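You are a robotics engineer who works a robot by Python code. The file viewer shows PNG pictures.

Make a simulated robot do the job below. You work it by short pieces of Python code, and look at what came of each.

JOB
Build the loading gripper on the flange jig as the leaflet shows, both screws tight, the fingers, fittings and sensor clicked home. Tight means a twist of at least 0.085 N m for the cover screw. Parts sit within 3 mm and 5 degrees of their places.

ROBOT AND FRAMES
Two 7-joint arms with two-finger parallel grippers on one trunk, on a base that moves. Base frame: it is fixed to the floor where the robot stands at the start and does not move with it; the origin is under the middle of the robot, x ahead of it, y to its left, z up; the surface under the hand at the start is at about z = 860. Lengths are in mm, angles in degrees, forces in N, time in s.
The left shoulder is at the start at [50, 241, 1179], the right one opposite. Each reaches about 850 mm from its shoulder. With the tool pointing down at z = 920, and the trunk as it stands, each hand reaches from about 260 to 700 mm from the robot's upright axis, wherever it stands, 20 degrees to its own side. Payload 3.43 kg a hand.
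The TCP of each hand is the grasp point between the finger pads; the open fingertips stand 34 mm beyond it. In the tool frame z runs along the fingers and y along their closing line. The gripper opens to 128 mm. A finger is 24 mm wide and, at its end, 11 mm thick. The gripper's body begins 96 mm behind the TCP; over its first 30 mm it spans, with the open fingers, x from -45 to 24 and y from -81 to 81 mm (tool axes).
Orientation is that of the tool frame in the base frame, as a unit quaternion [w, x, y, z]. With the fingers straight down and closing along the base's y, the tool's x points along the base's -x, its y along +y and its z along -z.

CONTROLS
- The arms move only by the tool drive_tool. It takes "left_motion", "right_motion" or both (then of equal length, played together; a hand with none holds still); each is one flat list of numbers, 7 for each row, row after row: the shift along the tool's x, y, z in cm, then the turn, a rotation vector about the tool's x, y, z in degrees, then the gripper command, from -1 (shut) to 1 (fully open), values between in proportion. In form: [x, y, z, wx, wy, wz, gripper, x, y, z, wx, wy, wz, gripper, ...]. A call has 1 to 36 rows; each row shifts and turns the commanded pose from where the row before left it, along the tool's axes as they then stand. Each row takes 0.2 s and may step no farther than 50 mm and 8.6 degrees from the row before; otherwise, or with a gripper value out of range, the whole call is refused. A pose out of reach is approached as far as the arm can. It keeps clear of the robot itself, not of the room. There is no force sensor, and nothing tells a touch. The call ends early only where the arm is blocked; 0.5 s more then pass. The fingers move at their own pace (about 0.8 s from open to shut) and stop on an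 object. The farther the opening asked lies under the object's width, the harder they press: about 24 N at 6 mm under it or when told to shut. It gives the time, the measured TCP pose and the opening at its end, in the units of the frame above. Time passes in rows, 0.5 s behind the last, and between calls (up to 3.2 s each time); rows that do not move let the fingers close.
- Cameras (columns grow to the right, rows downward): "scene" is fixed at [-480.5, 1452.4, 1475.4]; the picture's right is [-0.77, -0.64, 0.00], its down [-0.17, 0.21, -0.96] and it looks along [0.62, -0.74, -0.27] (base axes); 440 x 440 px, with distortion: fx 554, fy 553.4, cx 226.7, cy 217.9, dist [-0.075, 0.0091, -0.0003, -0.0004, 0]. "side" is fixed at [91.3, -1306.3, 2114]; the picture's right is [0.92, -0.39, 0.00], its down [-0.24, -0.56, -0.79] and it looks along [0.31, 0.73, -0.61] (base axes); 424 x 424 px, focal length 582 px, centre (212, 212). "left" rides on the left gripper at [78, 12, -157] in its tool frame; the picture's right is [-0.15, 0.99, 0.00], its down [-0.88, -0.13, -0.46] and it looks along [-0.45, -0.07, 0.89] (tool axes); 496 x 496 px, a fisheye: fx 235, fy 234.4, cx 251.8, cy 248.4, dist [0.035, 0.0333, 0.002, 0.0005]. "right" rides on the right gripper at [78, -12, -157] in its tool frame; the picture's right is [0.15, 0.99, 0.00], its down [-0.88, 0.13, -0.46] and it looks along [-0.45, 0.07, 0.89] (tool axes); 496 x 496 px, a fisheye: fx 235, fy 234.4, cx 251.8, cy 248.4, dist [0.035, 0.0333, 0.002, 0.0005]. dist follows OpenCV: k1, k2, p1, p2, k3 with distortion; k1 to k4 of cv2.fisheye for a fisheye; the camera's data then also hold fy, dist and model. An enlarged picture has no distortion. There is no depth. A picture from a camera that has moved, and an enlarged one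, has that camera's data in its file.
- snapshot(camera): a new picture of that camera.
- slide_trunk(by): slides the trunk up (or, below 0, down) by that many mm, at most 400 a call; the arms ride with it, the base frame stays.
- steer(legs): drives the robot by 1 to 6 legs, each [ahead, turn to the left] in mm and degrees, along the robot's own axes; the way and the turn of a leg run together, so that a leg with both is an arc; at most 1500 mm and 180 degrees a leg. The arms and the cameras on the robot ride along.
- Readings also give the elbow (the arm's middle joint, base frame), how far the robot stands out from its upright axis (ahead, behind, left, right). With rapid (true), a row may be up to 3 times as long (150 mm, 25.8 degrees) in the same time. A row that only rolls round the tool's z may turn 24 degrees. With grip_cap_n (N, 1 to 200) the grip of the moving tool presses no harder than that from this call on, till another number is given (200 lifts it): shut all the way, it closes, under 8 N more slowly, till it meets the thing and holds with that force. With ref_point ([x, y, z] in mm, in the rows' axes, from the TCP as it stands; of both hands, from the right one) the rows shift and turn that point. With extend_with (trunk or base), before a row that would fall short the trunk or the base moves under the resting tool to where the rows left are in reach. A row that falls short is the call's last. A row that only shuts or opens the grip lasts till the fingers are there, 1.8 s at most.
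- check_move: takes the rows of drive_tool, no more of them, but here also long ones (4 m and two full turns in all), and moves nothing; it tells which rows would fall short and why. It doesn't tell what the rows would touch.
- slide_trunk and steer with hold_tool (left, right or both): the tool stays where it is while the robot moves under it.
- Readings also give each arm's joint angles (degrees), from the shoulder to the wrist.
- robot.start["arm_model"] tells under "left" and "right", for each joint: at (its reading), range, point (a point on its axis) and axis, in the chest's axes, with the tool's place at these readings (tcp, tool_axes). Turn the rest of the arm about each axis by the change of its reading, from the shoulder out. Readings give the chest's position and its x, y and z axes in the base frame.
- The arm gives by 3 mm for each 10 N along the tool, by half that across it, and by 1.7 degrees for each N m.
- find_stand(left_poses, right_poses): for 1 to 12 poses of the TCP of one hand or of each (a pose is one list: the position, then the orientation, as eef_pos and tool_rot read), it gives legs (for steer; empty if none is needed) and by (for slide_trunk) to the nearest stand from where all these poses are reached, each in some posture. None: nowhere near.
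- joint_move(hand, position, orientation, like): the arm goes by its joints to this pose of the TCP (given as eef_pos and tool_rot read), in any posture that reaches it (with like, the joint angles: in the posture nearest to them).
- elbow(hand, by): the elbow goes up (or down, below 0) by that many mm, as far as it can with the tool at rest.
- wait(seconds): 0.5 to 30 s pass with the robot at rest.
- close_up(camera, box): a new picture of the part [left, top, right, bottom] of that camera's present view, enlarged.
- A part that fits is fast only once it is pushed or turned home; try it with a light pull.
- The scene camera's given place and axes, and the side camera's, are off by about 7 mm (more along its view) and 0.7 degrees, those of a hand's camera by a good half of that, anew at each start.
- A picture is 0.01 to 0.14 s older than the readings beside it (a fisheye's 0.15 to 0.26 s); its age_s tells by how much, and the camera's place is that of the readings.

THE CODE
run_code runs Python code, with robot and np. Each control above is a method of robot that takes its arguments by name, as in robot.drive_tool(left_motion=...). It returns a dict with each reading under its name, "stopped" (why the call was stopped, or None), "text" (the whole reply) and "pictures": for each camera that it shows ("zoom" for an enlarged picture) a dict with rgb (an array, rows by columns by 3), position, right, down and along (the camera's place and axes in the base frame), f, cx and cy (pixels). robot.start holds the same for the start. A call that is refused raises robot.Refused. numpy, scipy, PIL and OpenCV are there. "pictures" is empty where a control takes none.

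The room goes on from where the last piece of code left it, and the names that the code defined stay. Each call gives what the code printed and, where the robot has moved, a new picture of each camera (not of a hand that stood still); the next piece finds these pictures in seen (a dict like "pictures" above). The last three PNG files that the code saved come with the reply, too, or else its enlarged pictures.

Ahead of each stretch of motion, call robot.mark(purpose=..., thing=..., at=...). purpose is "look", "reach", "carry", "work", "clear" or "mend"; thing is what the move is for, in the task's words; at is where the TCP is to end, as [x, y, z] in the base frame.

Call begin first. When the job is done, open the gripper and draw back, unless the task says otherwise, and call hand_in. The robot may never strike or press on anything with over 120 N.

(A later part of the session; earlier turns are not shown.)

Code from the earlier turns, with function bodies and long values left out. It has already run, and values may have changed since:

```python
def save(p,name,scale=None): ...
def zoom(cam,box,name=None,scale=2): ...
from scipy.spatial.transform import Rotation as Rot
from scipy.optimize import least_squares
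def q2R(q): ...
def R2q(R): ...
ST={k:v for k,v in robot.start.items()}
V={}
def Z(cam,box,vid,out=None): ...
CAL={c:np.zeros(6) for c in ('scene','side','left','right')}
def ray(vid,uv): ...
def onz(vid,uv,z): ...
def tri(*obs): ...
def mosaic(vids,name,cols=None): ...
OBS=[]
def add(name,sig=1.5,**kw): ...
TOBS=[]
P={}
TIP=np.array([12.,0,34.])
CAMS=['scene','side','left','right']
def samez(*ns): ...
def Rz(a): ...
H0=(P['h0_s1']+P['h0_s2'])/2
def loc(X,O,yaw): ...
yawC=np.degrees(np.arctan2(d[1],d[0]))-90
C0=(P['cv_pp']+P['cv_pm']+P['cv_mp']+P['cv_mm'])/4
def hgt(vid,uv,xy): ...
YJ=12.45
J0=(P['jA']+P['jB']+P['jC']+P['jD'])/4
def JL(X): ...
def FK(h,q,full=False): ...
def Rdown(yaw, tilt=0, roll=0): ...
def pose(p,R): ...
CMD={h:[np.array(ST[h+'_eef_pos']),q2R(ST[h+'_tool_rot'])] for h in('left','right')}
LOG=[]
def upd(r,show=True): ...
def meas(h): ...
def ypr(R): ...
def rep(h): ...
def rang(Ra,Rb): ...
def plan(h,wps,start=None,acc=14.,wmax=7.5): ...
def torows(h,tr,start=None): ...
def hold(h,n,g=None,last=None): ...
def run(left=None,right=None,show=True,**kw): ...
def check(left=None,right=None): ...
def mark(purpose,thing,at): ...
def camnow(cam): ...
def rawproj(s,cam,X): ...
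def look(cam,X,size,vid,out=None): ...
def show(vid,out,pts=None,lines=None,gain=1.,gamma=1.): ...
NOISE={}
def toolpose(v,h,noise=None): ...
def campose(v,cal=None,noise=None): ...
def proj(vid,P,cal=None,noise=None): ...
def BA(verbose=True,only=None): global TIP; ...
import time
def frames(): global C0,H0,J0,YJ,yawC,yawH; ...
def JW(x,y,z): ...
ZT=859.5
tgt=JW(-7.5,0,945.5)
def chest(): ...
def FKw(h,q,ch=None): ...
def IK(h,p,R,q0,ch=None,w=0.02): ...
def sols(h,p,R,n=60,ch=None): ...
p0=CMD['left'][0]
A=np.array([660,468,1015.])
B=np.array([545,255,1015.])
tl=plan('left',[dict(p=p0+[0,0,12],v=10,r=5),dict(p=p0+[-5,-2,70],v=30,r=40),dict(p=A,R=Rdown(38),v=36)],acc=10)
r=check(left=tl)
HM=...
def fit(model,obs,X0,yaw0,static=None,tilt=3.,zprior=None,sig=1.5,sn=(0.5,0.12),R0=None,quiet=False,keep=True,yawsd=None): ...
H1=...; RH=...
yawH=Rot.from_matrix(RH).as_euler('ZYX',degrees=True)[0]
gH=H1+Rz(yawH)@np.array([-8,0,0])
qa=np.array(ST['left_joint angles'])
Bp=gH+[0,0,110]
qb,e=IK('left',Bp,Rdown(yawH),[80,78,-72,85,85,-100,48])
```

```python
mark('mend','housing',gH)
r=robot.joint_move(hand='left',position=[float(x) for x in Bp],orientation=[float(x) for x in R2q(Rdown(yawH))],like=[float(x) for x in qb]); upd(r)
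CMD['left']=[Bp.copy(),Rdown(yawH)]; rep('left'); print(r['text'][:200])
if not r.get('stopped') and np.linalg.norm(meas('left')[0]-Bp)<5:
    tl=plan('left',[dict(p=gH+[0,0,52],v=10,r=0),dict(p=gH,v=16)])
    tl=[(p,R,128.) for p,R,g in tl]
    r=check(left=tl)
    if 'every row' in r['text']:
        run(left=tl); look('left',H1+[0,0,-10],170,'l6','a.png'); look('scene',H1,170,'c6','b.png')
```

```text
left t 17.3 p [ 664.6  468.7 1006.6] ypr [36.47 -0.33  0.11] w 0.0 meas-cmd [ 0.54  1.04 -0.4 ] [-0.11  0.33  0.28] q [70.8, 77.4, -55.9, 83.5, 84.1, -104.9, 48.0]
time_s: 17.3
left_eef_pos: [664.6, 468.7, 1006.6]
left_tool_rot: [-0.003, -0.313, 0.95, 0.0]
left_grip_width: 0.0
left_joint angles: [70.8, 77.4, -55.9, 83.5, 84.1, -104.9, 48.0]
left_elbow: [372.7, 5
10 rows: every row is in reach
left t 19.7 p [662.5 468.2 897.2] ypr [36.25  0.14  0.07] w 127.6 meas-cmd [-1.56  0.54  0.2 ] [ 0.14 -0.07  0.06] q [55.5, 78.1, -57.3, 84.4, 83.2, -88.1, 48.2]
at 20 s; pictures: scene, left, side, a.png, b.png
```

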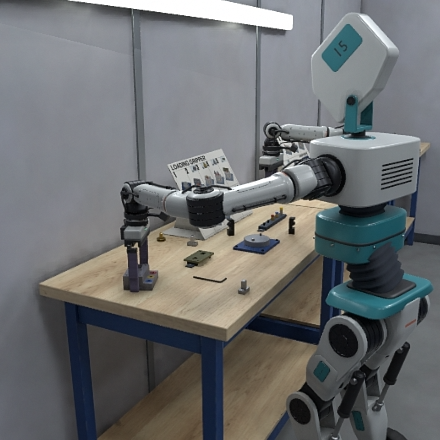

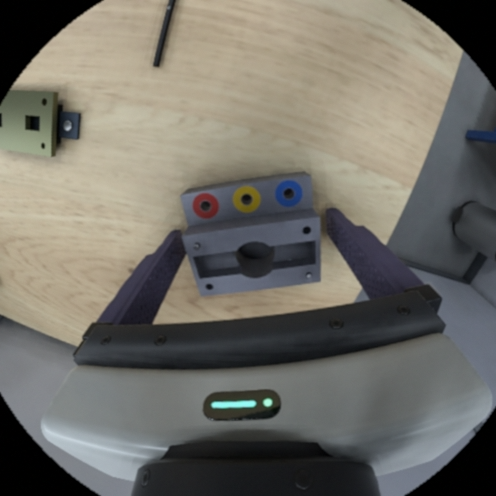

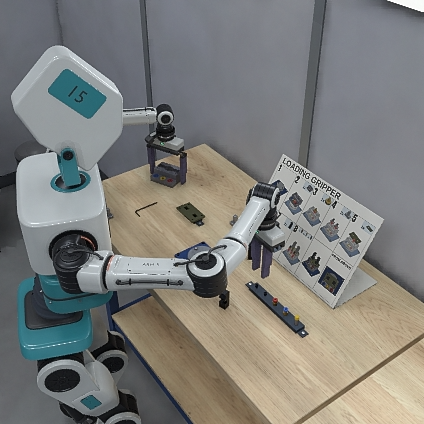

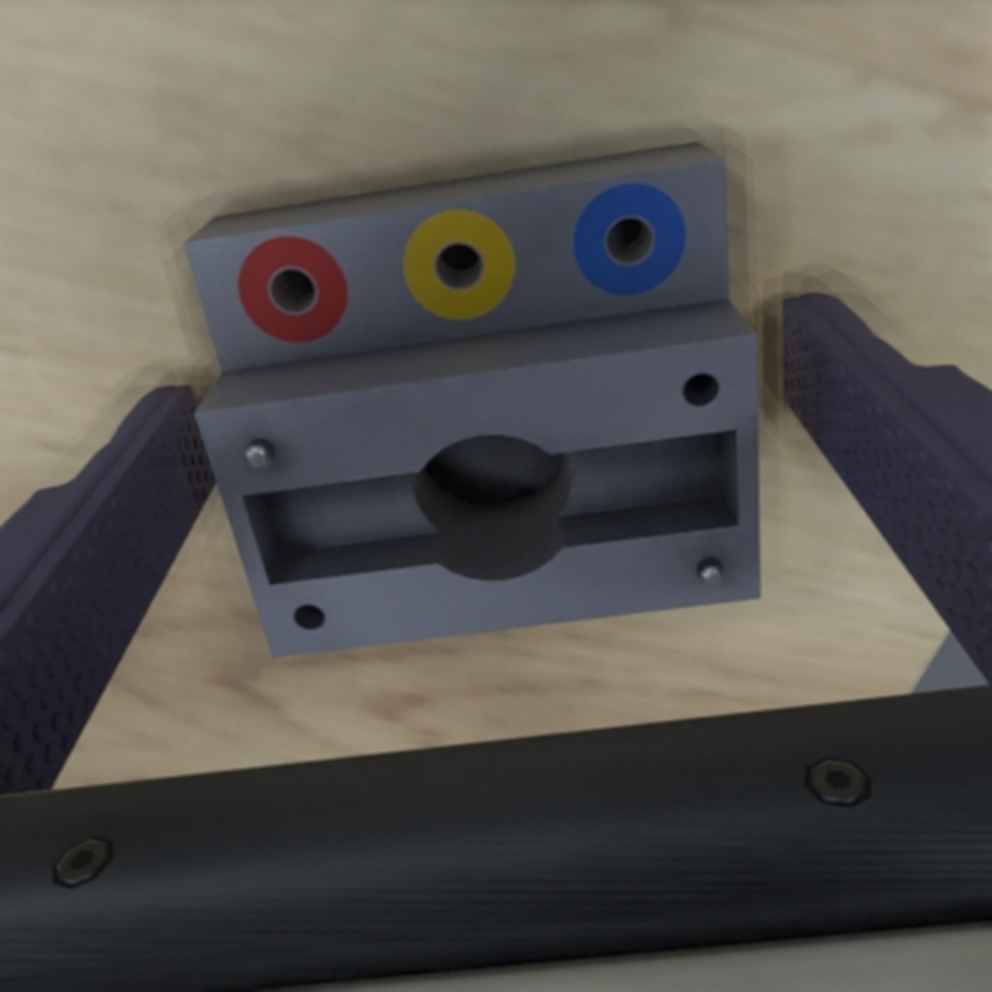

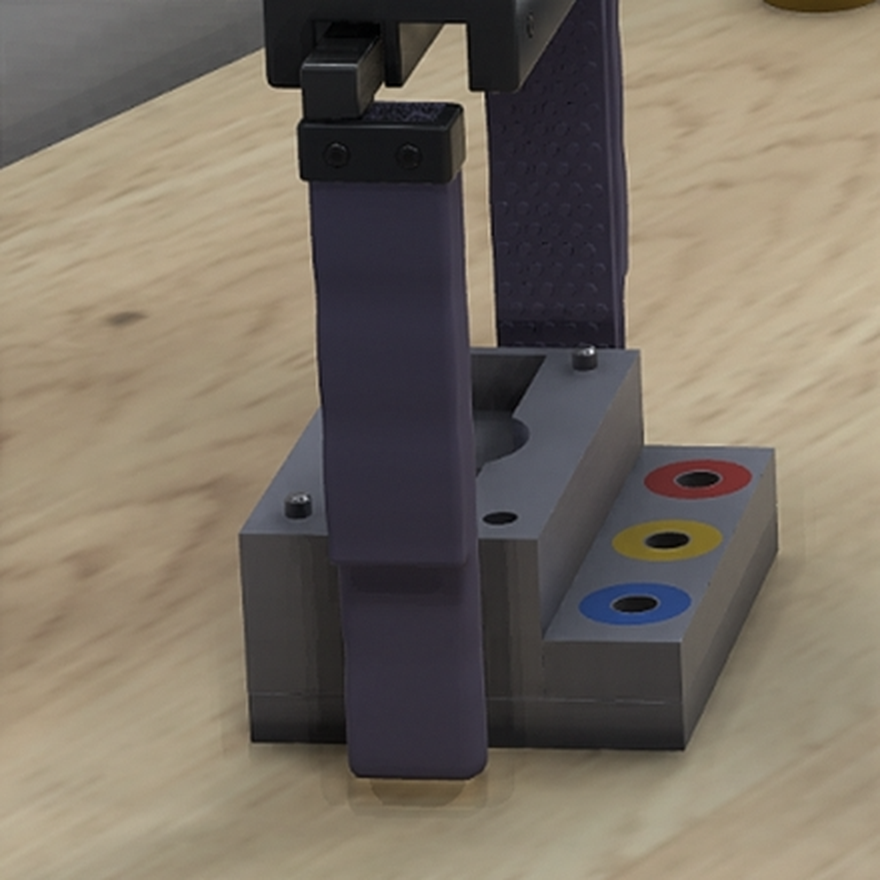

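```python
mark('mend','housing',CMD['left'][0]+[0,0,15])
run(left=hold('left',1,g=0))
run(left=hold('left',1)+plan('left',[dict(p=CMD['left'][0]+[0,0,15],v=6)]))
look('left',H1+[0,0,5],170,'l7'); look('scene',H1,170,'c7','a.png')
r=robot.wait(seconds=1.5); upd(r); rep('left')
look('left',H1+[0,0,5],170,'l8','c.png'); look('scene',H1,170,'c8','b.png')
```

```text
left t 20.9 p [663.3 467.9 897.9] ypr [36.25  0.25  0.04] w 100.2 meas-cmd [-0.76  0.24  0.9 ] [ 0.18 -0.18  0.06] q [55.5, 78.2, -57.3, 84.5, 83.3, -88.1, 48.1]
left t 22.2 p [662.9 466.8 911.8] ypr [36.25  0.14  0.07] w 100.2 meas-cmd [-1.16 -0.86 -0.2 ] [ 0.14 -0.07  0.06] q [56.9, 78.3, -56.2, 84.8, 83.4, -90.5, 48.4]
left t 23.7 p [663.  466.9 911.4] ypr [36.25  0.14  0.07] w 100.2 meas-cmd [-1.06 -0.76 -0.6 ] [ 0.14 -0.07  0.06] q [56.8, 78.2, -56.3, 84.8, 83.3, -90.5, 48.3]
at 24 s; pictures: scene, left, side, a.png, c.png, b.png
```

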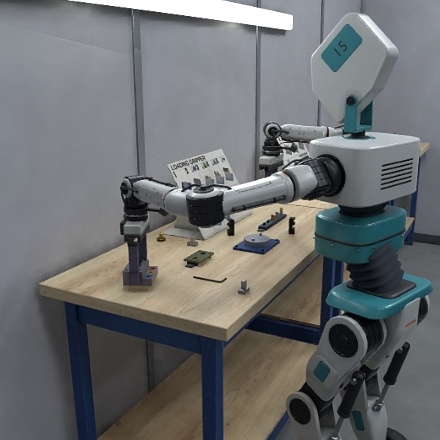

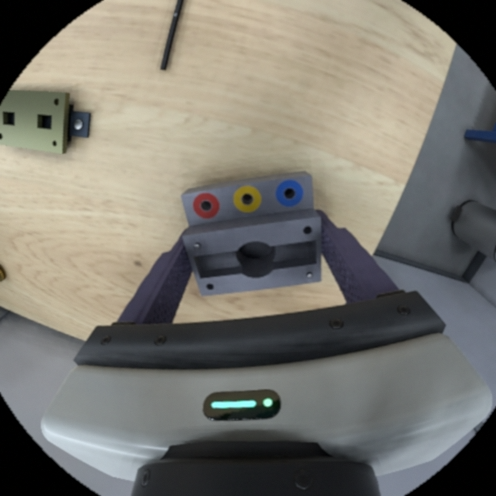

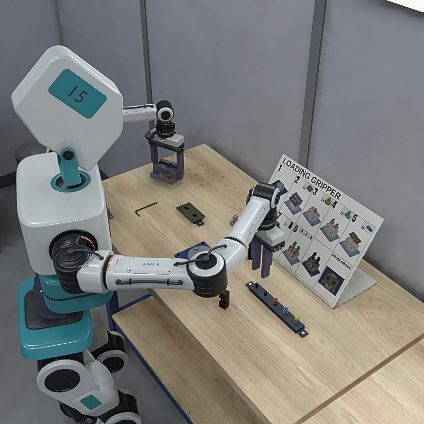

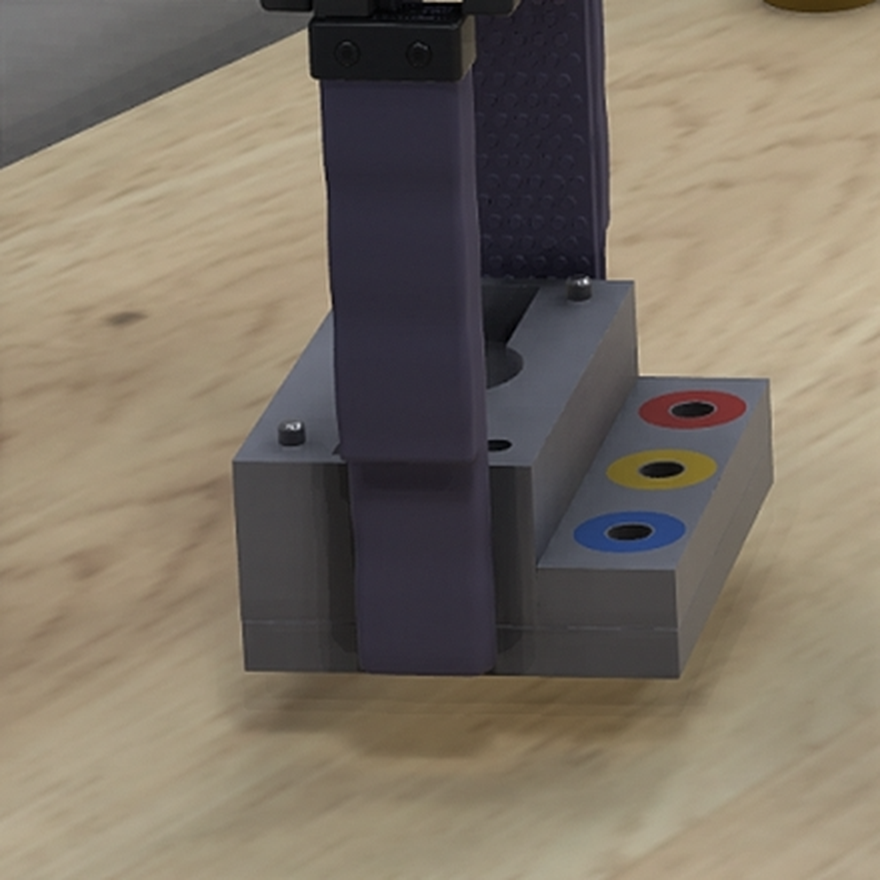

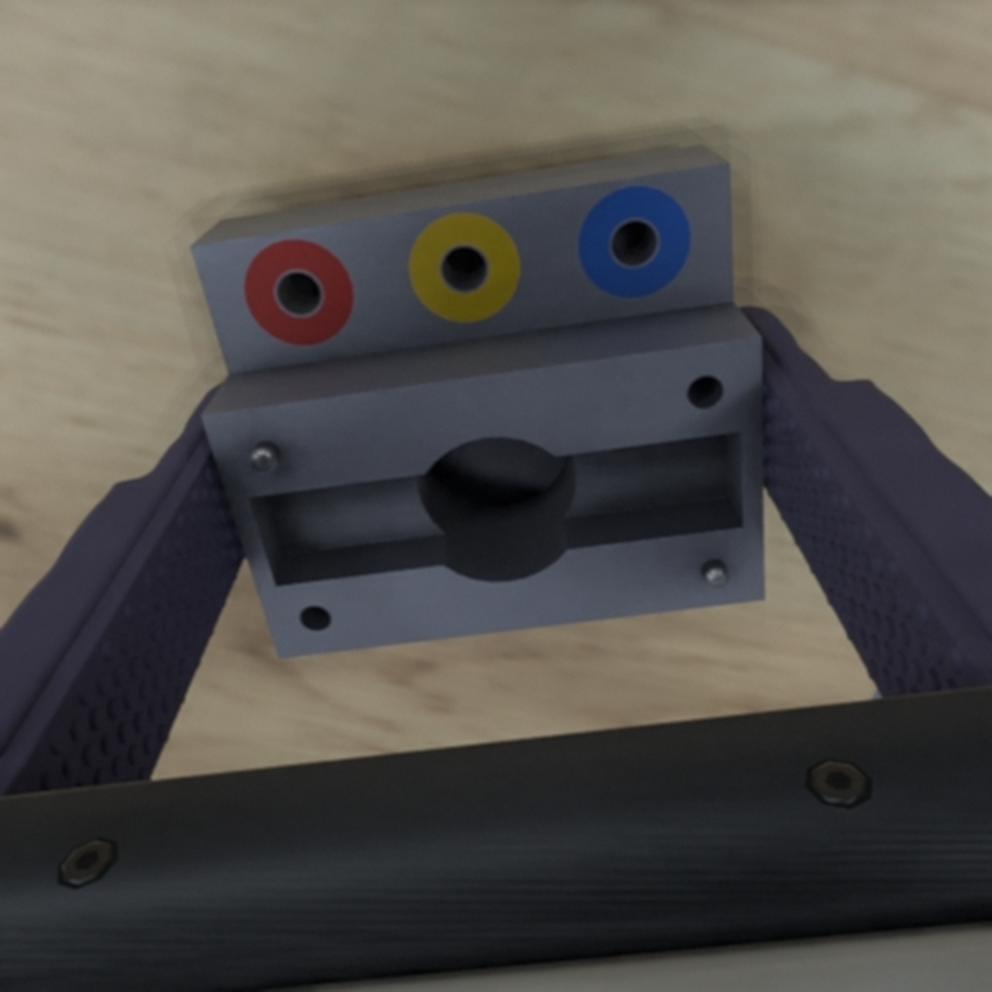

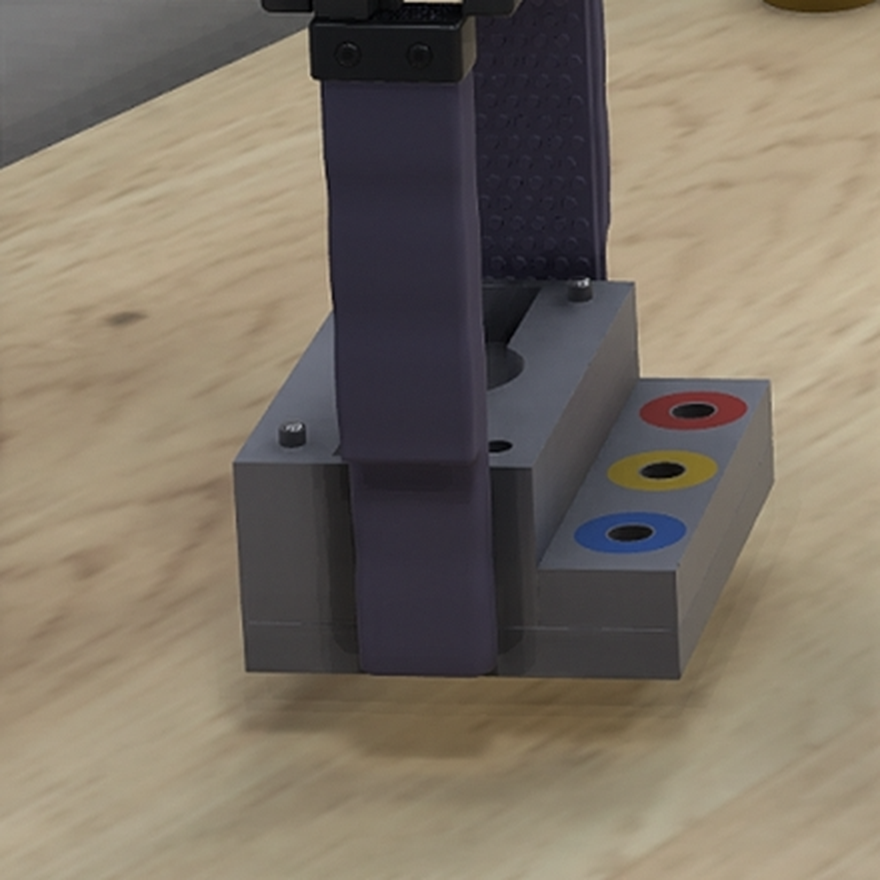

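```python
tgt=JW(-8.2,0,941)
tl=plan('left',[dict(p=[620,380,928],R=Rdown(32),v=26,r=40),dict(p=[570,170,946],R=Rdown(21),v=28,r=60),dict(p=tgt+[0,0,5],R=Rdown(YJ),v=26,r=4),dict(p=tgt,v=5)],acc=5)
r=check(left=tl)
if 'every row' in r['text']:
    mark('carry','housing',tgt); run(left=tl)
    look('left',JW(-15,0,925),210,'l9','a.png'); look('right',JW(-5,0,905),170,'r9','b.png'); look('scene',JW(-5,0,905),170,'c9','c.png')
```

```text
24 rows: every row is in reach
left t 28.7 p [595.  -20.7 941. ] ypr [12.06 -0.24 -0.09] w 100.2 meas-cmd [0.92 0.98 0.  ] [-0.14  0.22 -0.25] q [78.3, 20.1, -76.2, 101.4, 81.0, -101.5, 98.6]
at 29 s; pictures: scene, left, side, a.png, b.png, c.png
```

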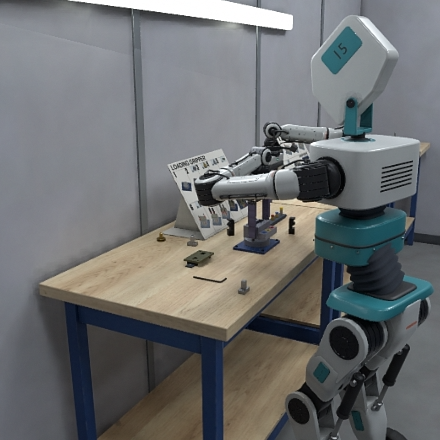

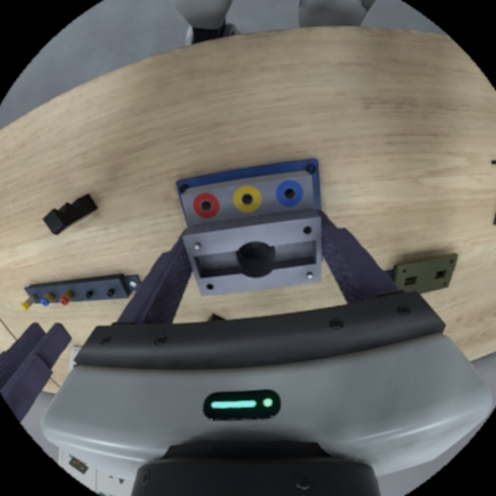

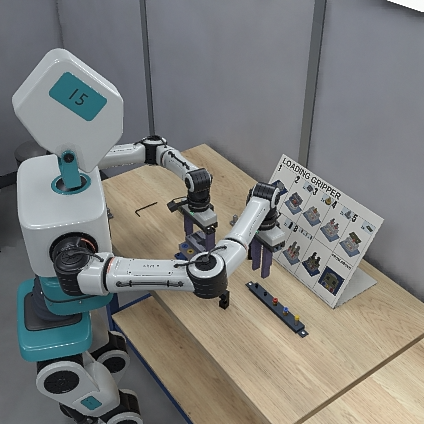

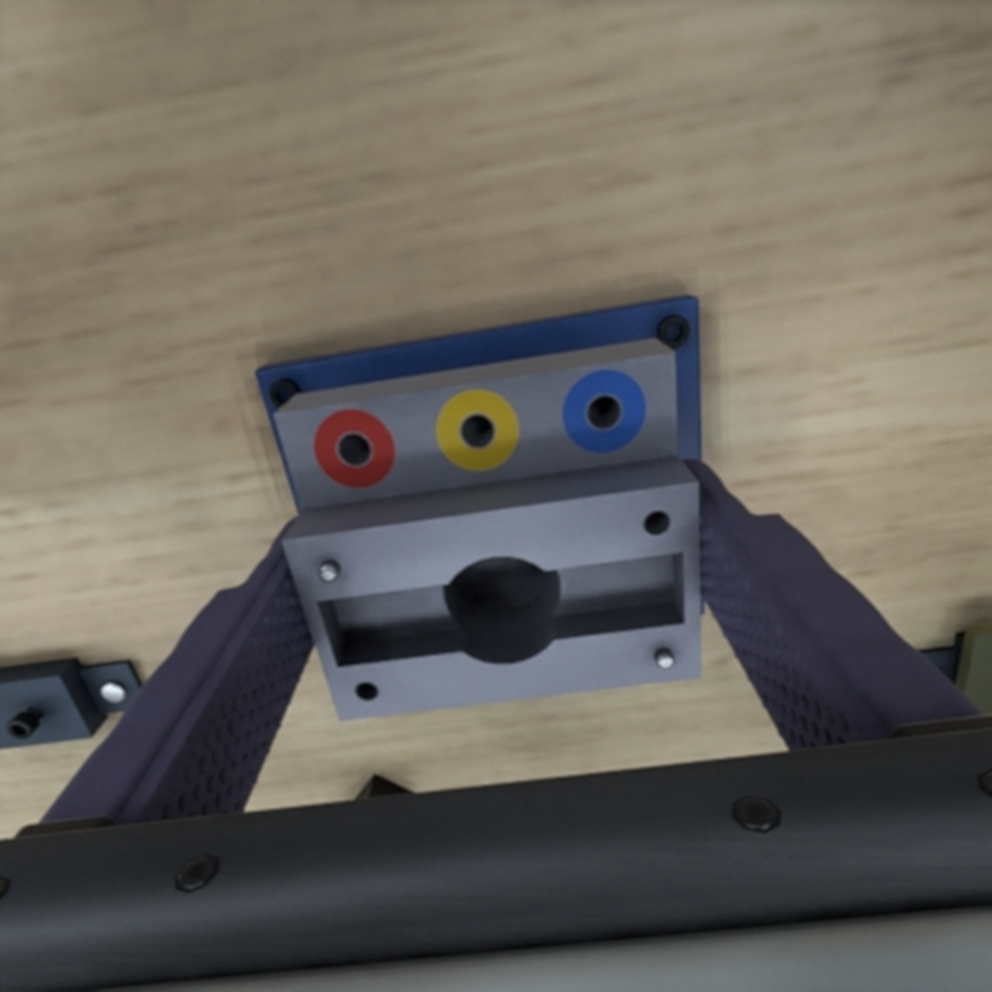

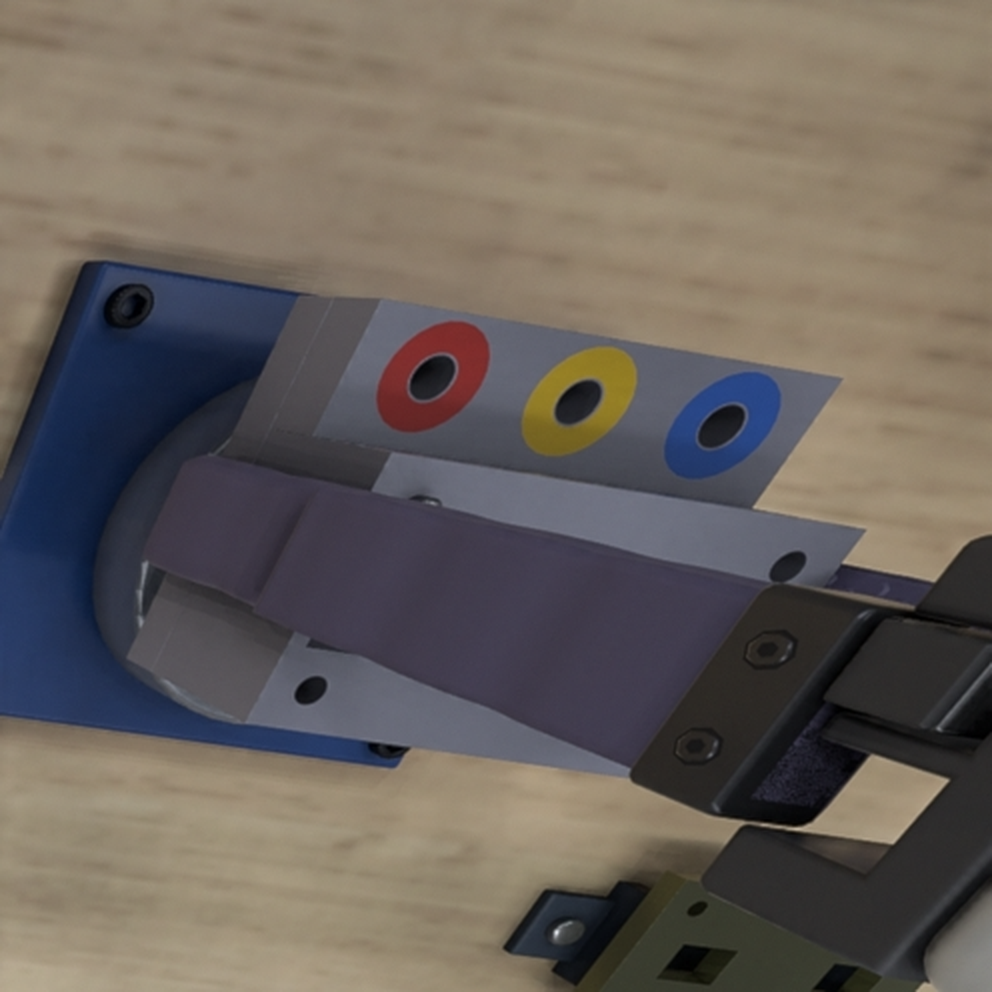

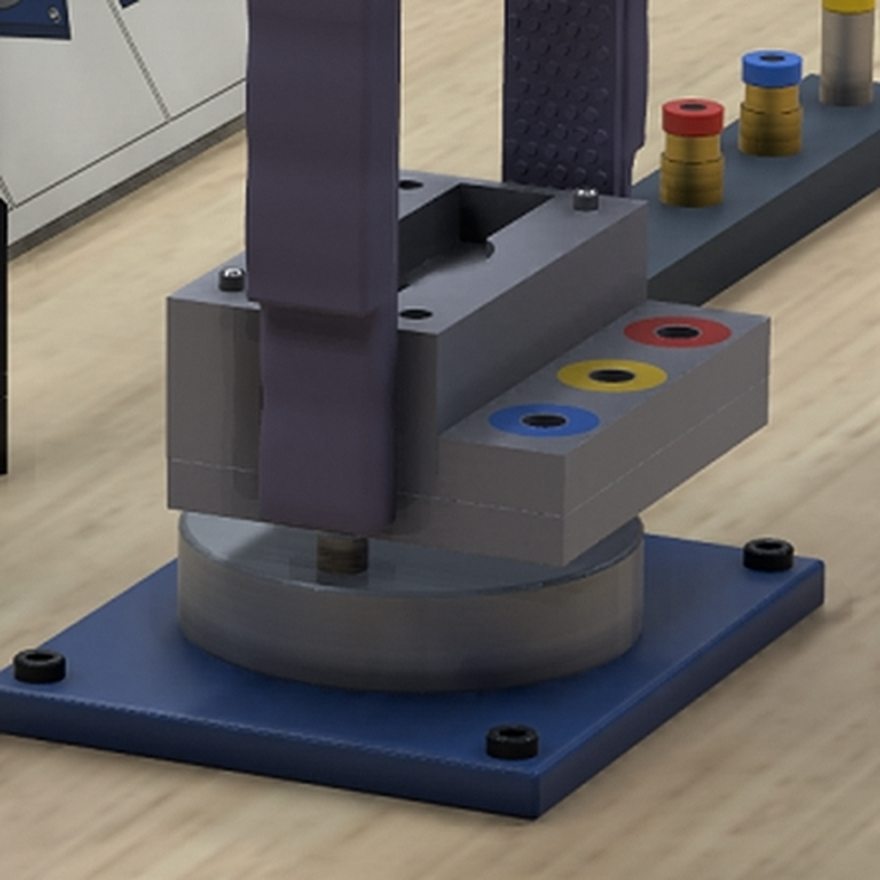

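```python
H2,RH=fit(HM,dict(l9=dict(b=(604,411),y=(478,430.5),r=(354.5,448.5),s1=(657,522.5),s2=(367,691)),
  r9=dict(b=(722,426.5),y=(579.5,402),r=(433.5,377),s1=(788,566.5),s2=(311,690),sFL=(841,378),tFL=(866,530)),
  c9=dict(b=(544,420),y=(612,375),r=(677,331),s1=(414,314),tBL=(167,296),bBL=(168,508),bFL=(564,566),sFR=(770,316))),JW(0,0,944),YJ,
  static=dict(l9=dict(jA=(674,330),jD=(284,393),riv1=(112,691),sc1=(20,727)),r9=dict(jD=(133,304)),c9=dict(jA=(513,734),jB=(40,658),jD=(769,546),red=(694,106),blue=(773,58))))
print(YJ)
```

```text
fit [602.26 -18.94 944.21] jig frame [  0.38   0.93 944.21] yaw,pitch,roll [11.99  0.32 -0.29] sd [0.22 0.31 0.17 0.15 0.17 0.13] cost 33.3
  noise ('left', 28.7) [-1.55  1.    1.08 -0.18 -0.2  -0.01]
  noise ('right', 28.7) [ 0.31 -0.03 -0.88 -0.12 -0.07 -0.01]
  big res [('r9', 'sFL', [2.6, -0.5]), ('l9', 'jA', [3.1, 0.8]), ('r9', 'jD', [5.2, 1.8])]
12.308397812414611
at 29 s; pictures: none, as the robot has not moved
```

```python
from scipy.sparse import lil_matrix
JM=dict(jA=(-49,63,0),jB=(49,63,0),jC=(49,-63,0),jD=(-49,-63,0))
INST={}  # name -> dict(model,x(6: pos, rotvec deg),tilt)
ROBS=[]  # (inst, feature, vid, uv, sigma)
def inst(name,model,X,yaw,tilt): INST[name]=dict(model=model,x=np.r_[X,0,0,yaw].astype(float),tilt=tilt)
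def iR(x): return Rot.from_euler('ZYX',[x[5],x[4],x[3]],degrees=True).as_matrix()
def radd(name,obs,sig=1.3):
    for vid,o in obs.items():
        for f,uv in o.items(): ROBS.append((name,f,vid,np.array(uv,float),sig))
inst('jig',JM,np.r_[J0[:2],872.3],YJ,0.02); inst('h0',HM,H0,44.3,0.02); inst('h1',HM,H1,36.2,0.02); inst('h2',HM,H2,12,3)
CM=dict(mp=(-19,40,0),pp=(19,40,0),pm=(19,-40,0),mm=(-19,-40,0)); inst('c0',CM,C0,yawC,0.02)
keep=[]
for n,vid,uv,s in OBS:
    if n in JM: ROBS.append(('jig',n,vid,uv,s))
    elif n.startswith('h0_'): ROBS.append(('h0',n[3:],vid,uv,s))
    elif n.startswith('cv_'): ROBS.append(('c0',n[3:],vid,uv,s))
    else: keep.append((n,vid,uv,s))
OBS=keep; CONS=[]; samez('j1top','j2top');samez('red','blue');samez('sc1','sc2')
radd('h1',dict(l5=dict(b=(596.5,343.5),y=(444.5,362),r=(294.5,381),s1=(652.5,472),s2=(296.5,686)),s5=dict(b=(252,501.5),y=(355,537.5),r=(460,574),s1=(273,384),s2=(616,401)),c5=dict(b=(586,513),y=(611,464),r=(634,417),s1=(482,446.5),s2=(398,327)),
   l6=dict(b=(630,239),y=(459.5,265),r=(293.5,289.5),s1=(701.5,388.5),s2=(310,615.5))))
for h,vid,sx,sy,uv in [('left','l6',1,-1,(190,387)),('left','l6',1,1,(783,299))]: TOBS.append((h,sx,sy,vid,np.array(uv,float),2.0))
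radd('h2',dict(l9=dict(b=(604,411),y=(478,430.5),r=(354.5,448.5),s1=(657,522.5),s2=(367,691)),
  r9=dict(b=(722,426.5),y=(579.5,402),r=(433.5,377),s1=(788,566.5),s2=(311,690),sFL=(841,378),tFL=(866,530)),
  c9=dict(b=(544,420),y=(612,375),r=(677,331),s1=(414,314),tBL=(167,296),bBL=(168,508),bFL=(564,566),sFR=(770,316))))
radd('jig',dict(l9=dict(jA=(674,330),jD=(284,393)),r9=dict(jD=(133,304)),c9=dict(jA=(513,734),jB=(40,658),jD=(769,546))),1.5)
add('riv1',2.5,l9=(112,691));add('sc1',2,l9=(20,727));add('red',c9=(694,106));add('blue',c9=(773,58))
SN=(0.8,0.15)
def nkey(vid,h=None):
    v=V[vid]; return (h or v['cam'],v['t'])
def BA2(only=(),thr=3.):
    global TIP,J0,YJ
    names=sorted({o[0] for o in OBS}); ins=list(INST)
    for n in names:
        if n not in P: P[n]=tri(*[(o[1],o[2]) for o in OBS if o[0]==n])[0]
    vids={o[1] for o in OBS}|{o[2] for o in ROBS}
    keys=sorted({nkey(v) for v in vids if V[v]['cam'] in('left','right')}|{nkey(o[3],o[0]) for o in TOBS})
    x0=np.concatenate([CAL[c] for c in CAMS]+[TIP]+[P[n] for n in names]+[INST[i]['x'] for i in ins]+[NOISE.get(k,np.zeros(6)) for k in keys])
    idx={n:27+3*i for i,n in enumerate(names)}; oi=27+3*len(names); o0=oi+6*len(ins)
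    byv={}
    for n,vid,uv,s in OBS: byv.setdefault(vid,[]).append((n,uv,s))
    for i,f,vid,uv,s in ROBS: byv.setdefault(vid,[]).append(((i,f),uv,s))
    byv={k:([a[0] for a in l],np.array([a[1] for a in l]),np.array([a[2] for a in l])[:,None]) for k,l in byv.items()}
    feats={i:sorted({o[1] for o in ROBS if o[0]==i}) for i in ins}
    def res(x,det=False):
        cal={c:x[6*i:6*i+6] for i,c in enumerate(CAMS)}; tip=x[24:27]; r=[];d=[]
        pts={n:x[idx[n]:idx[n]+3] for n in names}; nz={k:x[o0+6*i:o0+6*i+6] for i,k in enumerate(keys)}
        for j,i in enumerate(ins):
            xi=x[oi+6*j:oi+6*j+6]; R=iR(xi); r.append(xi[3:5]/INST[i]['tilt'])
            for f in feats[i]: pts[(i,f)]=xi[:3]+R@np.array(INST[i]['model'][f],float)
        for vid,(ns,uv,s) in byv.items():
            e=proj(vid,[pts[n] for n in ns],cal,nz)-uv; r.append((e/s).ravel())
            if det: d+=[(n,vid,ee) for n,ee in zip(ns,e)]
        for h,sx,sy,vid,uv,s in TOBS:
            v=V[vid]; tp,tR=toolpose(v,h,nz); X=tp+tR@np.array([sx*tip[0],sy*(v[h+'_w']/2+tip[1]),tip[2]])
            e=proj(vid,X,cal,nz)-uv; r.append(e/s); d.append(('tip',vid,e))
        for c in CAMS:
            s=(5,0.5) if c in('scene','side') else (2.5,0.3)
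            r+=[cal[c][:3]/s[0],cal[c][3:]/s[1]]
        for k in keys: r+=[nz[k][:3]/SN[0],nz[k][3:]/SN[1]]
        r.append((tip-[12,0,34])/[1,0.5,0.7])
        for f in CONS: r.append(np.atleast_1d(f(pts)))
        return d if det else np.concatenate(r)
    s=least_squares(res,x0,loss='soft_l1',f_scale=2,max_nfev=8); x=s.x
    for i,c in enumerate(CAMS): CAL[c]=x[6*i:6*i+6]
    TIP=x[24:27]
    for n in names: P[n]=x[idx[n]:idx[n]+3]
    for j,i in enumerate(ins): INST[i]['x']=x[oi+6*j:oi+6*j+6]
    for i,k in enumerate(keys): NOISE[k]=x[o0+6*i:o0+6*i+6]
    xj=INST['jig']['x']; J0=np.r_[xj[:2],0]; YJ=xj[5]
    for f in JM: P[f]=xj[:3]+iR(xj)@np.array(JM[f],float)
    print('cost',round(s.cost,1),'n',len(s.fun),'TIP',TIP,'jig',xj)
    for c in CAMS: print(c,CAL[c])
    for k in keys:
        if k[1]>=ST['time_s']-30: print(k,NOISE[k])
    for n in only:
        if n in INST: xi=INST[n]['x']; print(n,xi,'jig frame',JL(xi[:3]),'dyaw',round(xi[5]-YJ,2))
        else: print(n,P[n],'jig frame',JL(P[n]))
    for n,vid,e in res(x,True):
        if np.abs(e).max()>thr: print('  res',n,vid,e)
t0=time.time(); BA2(['h0','h1','h2','c0','pinK','pinN']); print(time.time()-t0)
```

```text
cost 61.0 n 460 TIP [11.5   0.92 33.97] jig [602.59 -20.45 871.79  -0.    -0.    12.35]
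scene [-6.78 -0.05 -4.13 -0.07  0.39  0.19]
side [-1.18 -0.71  4.96  0.03  0.11  0.21]
left [ 0.13 -2.33  0.76 -0.07 -0.46  0.17]
right [ 1.61 -1.11 -2.52  0.16  0.01  0.23]
('left', 0.0) [-0.05 -0.32 -0.56  0.03  0.02  0.05]
('left', 6.1) [-0.6  -0.78  0.39 -0.04  0.05 -0.03]
('left', 9.6) [ 0.61  0.34 -0.82  0.03  0.02  0.  ]
('left', 13.4) [-0.73 -0.29 -0.24 -0.03  0.05  0.02]
('left', 19.7) [ 0.3   0.12  0.6  -0.01 -0.01  0.  ]
('left', 28.7) [-1.17  0.75  0.87 -0.15 -0.17 -0.  ]
('right', 0.0) [-0.41 -0.21 -0.08 -0.02  0.12  0.02]
('right', 6.1) [ 0.05  0.09  0.35  0.01 -0.05  0.01]
('right', 9.6) [ 1.37 -0.11  0.48  0.06 -0.05 -0.14]
('right', 28.7) [ 0.65  0.12 -1.09 -0.04 -0.01 -0.  ]
h0 [742.51 488.99 900.68  -0.    -0.    44.39] jig frame [245.63 467.73 900.68] dyaw 32.04
h1 [670.74 472.61 900.51   0.    -0.    36.21] jig frame [172.02 467.08 900.51] dyaw 23.87
h2 [602.59 -19.   943.84  -0.32   0.28  12.  ] jig frame [  0.31   1.42 943.84] dyaw -0.35
c0 [658.38 217.13 876.53   0.    -0.    12.31] jig frame [105.3  220.15 876.53] dyaw -0.03
pinK [595.95  10.96 896.35] jig frame [  0.23  32.11 896.35]
pinN [609.49 -51.74 896.47] jig frame [  0.05 -32.04 896.47]
  res ('jig', 'jD') r9 [3.1  1.13]
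  res tip l_tips [-3.79 -1.42]
  res tip l_tips [-3.07  2.69]
  res tip c_ltip [-3.63  0.15]
  res tip l3_h [ 3.93 -1.18]
  res tip l6 [ 1.35 -3.88]
  res tip l6 [ 6.38 -1.91]
6.484386205673218
at 29 s; pictures: none, as the robot has not moved
```

```python
def corr(h,X,R,Xt,Rt):
    D=Rt@R.T; return np.asarray(Xt,float)+D@(CMD[h][0]-X), D@CMD[h][1]
x=INST['h2']['x']; p,R=corr('left',x[:3],iR(x),JW(0,0.15,941.5),Rz(YJ))
tl=plan('left',[dict(p=p,R=R,v=2,r=0),dict(p=p+[0,0,-7],v=2.2)])
mark('carry','housing',p+[0,0,-11.5]); run(left=tl)
look('scene',JW(-5,0,905),170,'c10','c.png'); look('right',JW(-5,0,905),170,'r10','b.png')
```

```text
left t 30.0 p [593.8 -22.8 931. ] ypr [12.63  0.49  0.29] w 100.2 meas-cmd [-0.28  0.22 -0.61] [ 0.02 -0.21 -0.03] q [77.5, 19.9, -77.0, 101.5, 79.7, -101.0, 99.2]
at 30 s; pictures: scene, left, side, c.png, b.png
```

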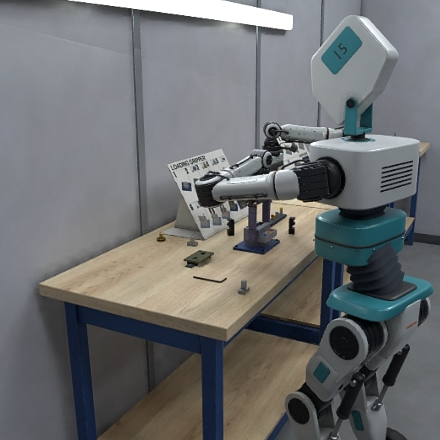

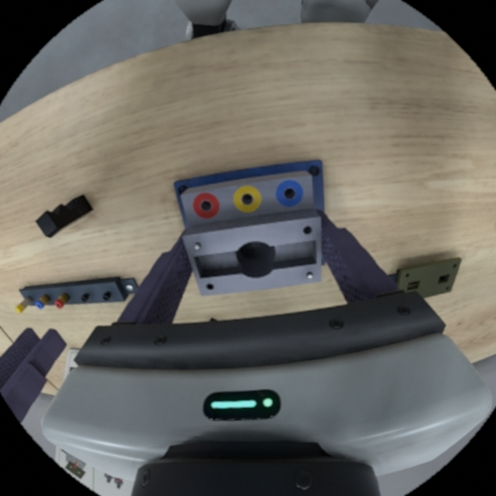

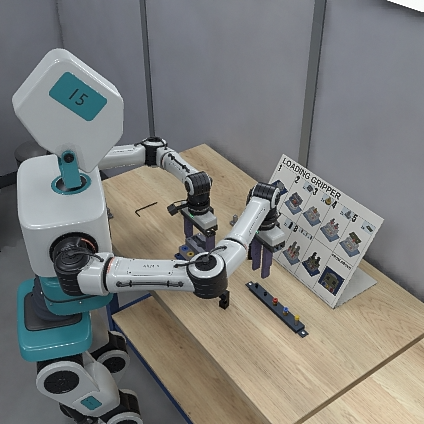

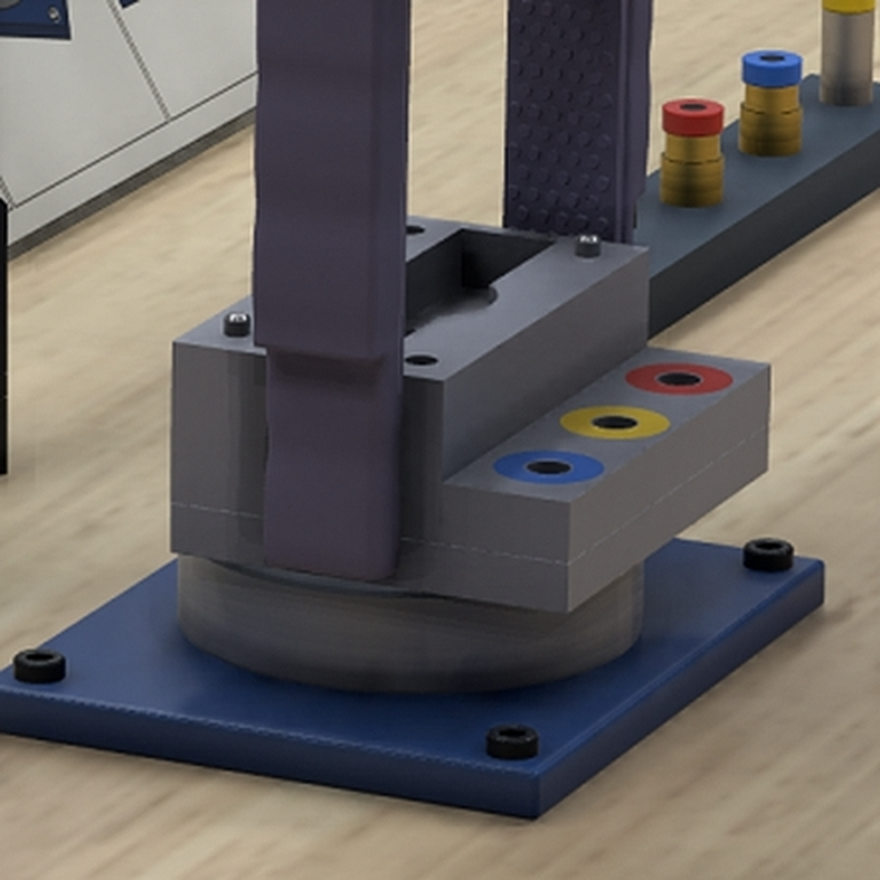

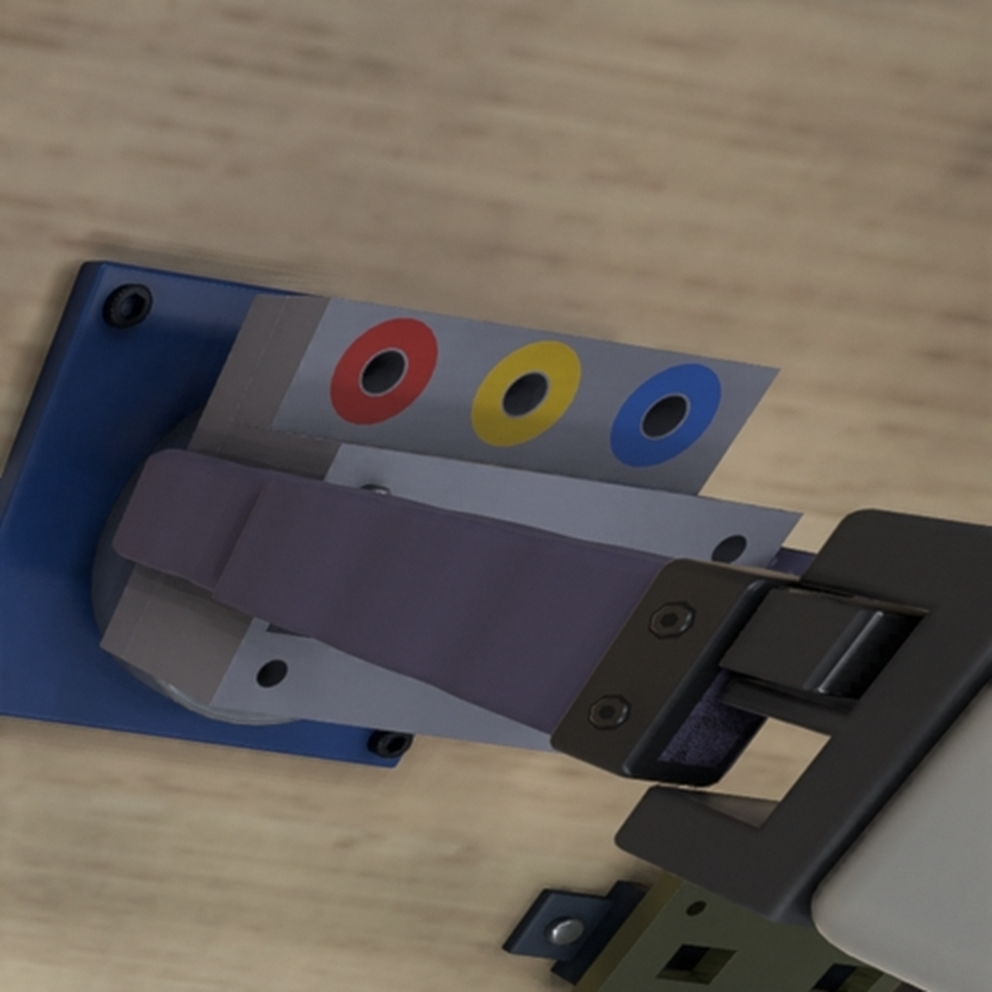

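```python
run(left=plan('left',[dict(p=CMD['left'][0]+[0,0,-5],v=2.5)]))
look('scene',JW(-5,0,905),170,'c11','a.png'); look('right',JW(-5,0,905),170,'r11')
Z('scene',[155,140,235,220],'c_leaf','b.png'); Z('side',[255,140,325,210],'s_leaf','c.png')
```

```text
left t 30.6 p [594.2 -22.4 929.3] ypr [12.63  0.14  0.22] w 100.2 meas-cmd [0.12 0.62 2.69] [-0.13  0.12 -0.03] q [77.2, 20.2, -77.8, 101.4, 79.3, -99.9, 98.9]
at 31 s; pictures: scene, left, side, a.png, b.png, c.png
```

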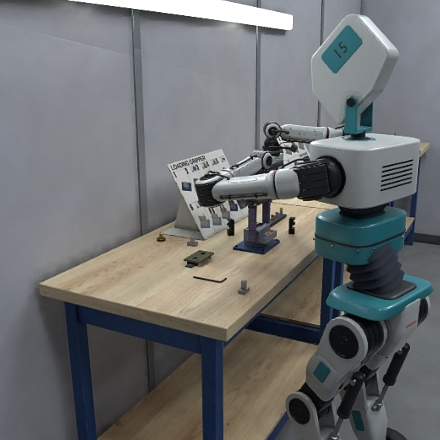

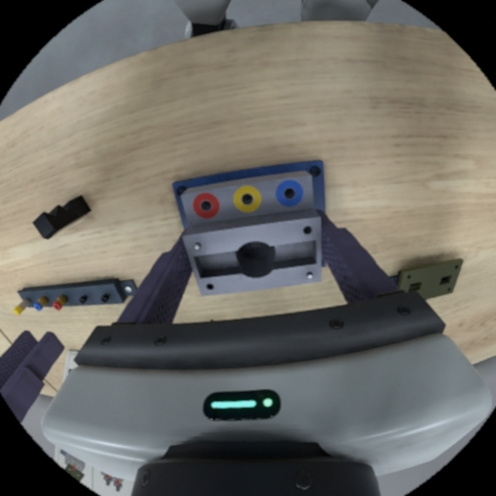

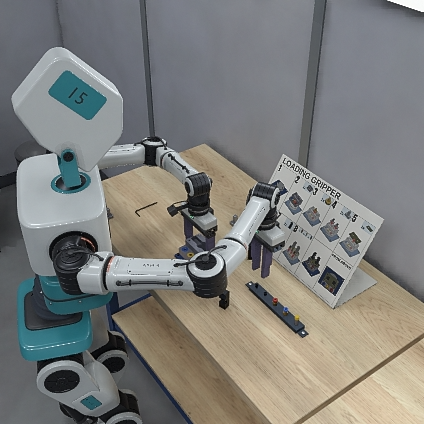

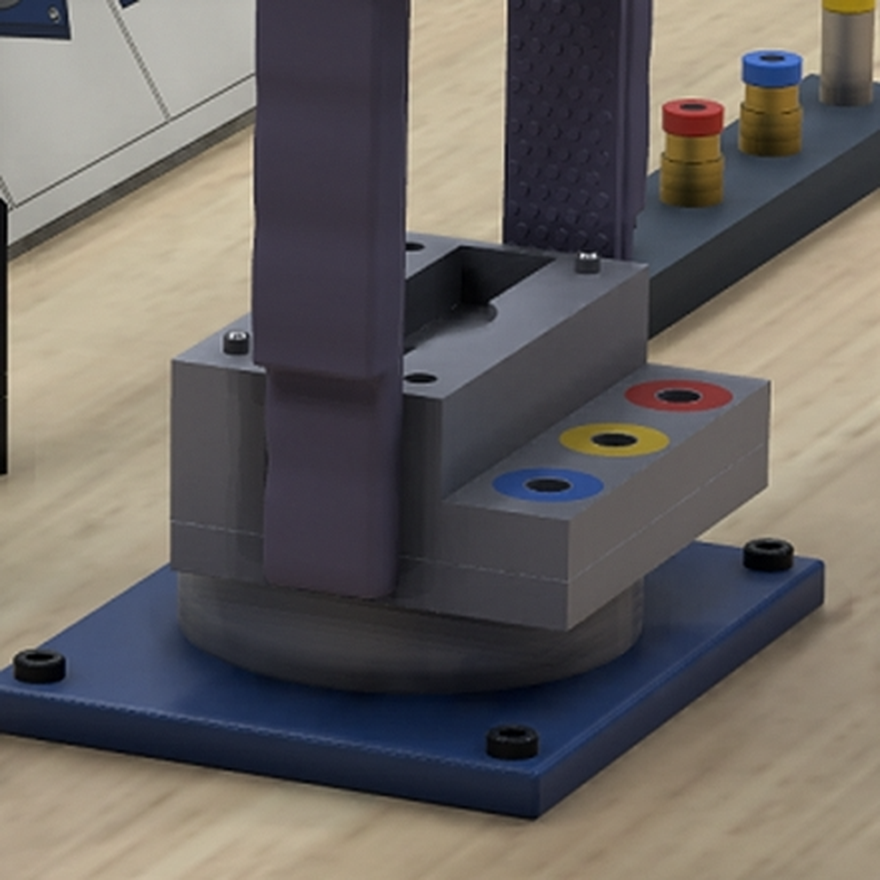

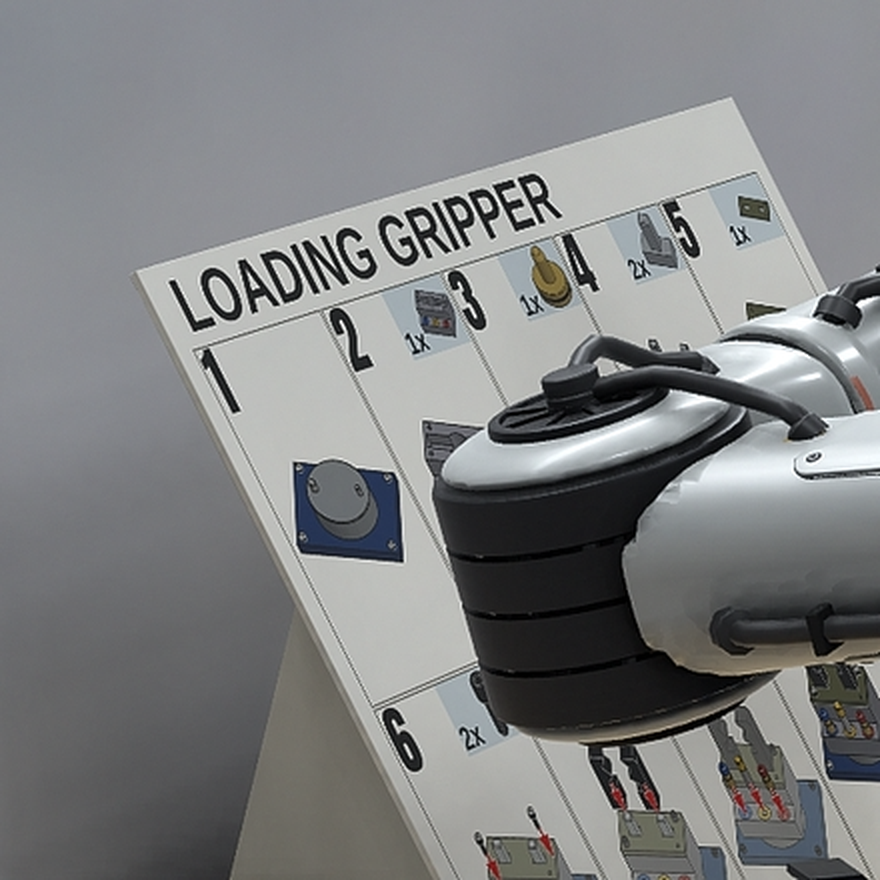

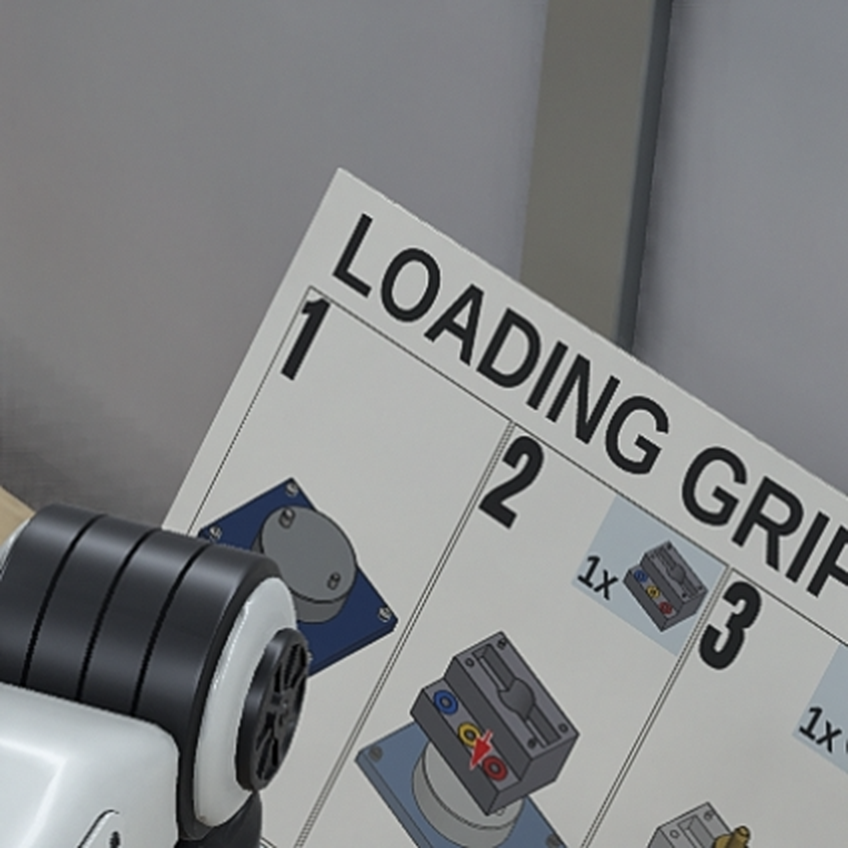

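```python
Hs,RHs=fit(HM,dict(c11=dict(b=(548,485),y=(614,439.5),r=(678,396),s1=(420,378),tBL=(172,361),bBL=(172,570),bFL=(567,629),sFR=(771,380))),JW(0,0,931),YJ,tilt=0.3)
LT,e=tri(('c_leaf',(137,270)),('s_leaf',(339,168))); print('leaflet top-left',LT,JL(LT),e)
LB,e=tri(('c_cov',(595,274)),('s_cov',(695,411)),('l2_pis',(28,296))); print('bottom-left',JL(LB),e)
# gripper body in tool frame (start pose)
v=V['s_ltip']; tp,tR=toolpose(v,'left')
def onplane_tool(vid,uv,axis,val,h='left'):
    tp,tR=toolpose(V[vid],h); p,d=ray(vid,uv); p=(p-tp)@tR; d=d@tR; return p+d*(val-p[axis])/d[axis]
print('rail corners',[onplane_tool('c_ltip',uv,0,23) for uv in [(338,166),(338,72),(688,50)]], [onplane_tool('s3_h',uv,0,23) for uv in [(612,190),(608,112),(100,90)]])
print('white',[onplane_tool('s3_h',uv,0,22) for uv in [(612,100),(640,20)]], [onplane_tool('c_ltip',uv,0,-21) for uv in [(180,30),(174,62)]])
Z('side',[225,175,295,285],'s_rhand','a.png')
look('left',JW(0,0,931),120,'l11','b.png')
```

```text
fit [608.49 -28.62 927.47] jig frame [  4.01  -9.24 927.47] yaw,pitch,roll [12.26  0.2   0.08] sd [2.87 4.06 1.56 0.16 0.2  0.23] cost 1.3
  big res []
leaflet top-left [ 929.73   80.67 1123.79] [ 341.2    28.82 1123.79] [0.1, 0.1]
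bottom-left [193.21  30.04 862.03] [0.66, 0.38, 0.74]
rail corners [array([ 23.  ,  65.81, -96.68]), array([  23.  ,   66.03, -116.59]), array([  23.  ,  -63.51, -107.75])] [array([ 23.  , -64.3 , -96.88]), array([  23.  ,  -63.8 , -117.12]), array([ 23.  ,  64.25, -94.8 ])]
white [array([  22.  ,  -64.4 , -119.82]), array([  22.  ,  -71.73, -142.  ])] [array([ -21.  ,   64.52, -121.7 ]), array([ -21.  ,   66.58, -115.05])]
at 31 s; pictures: a.png, b.png
```

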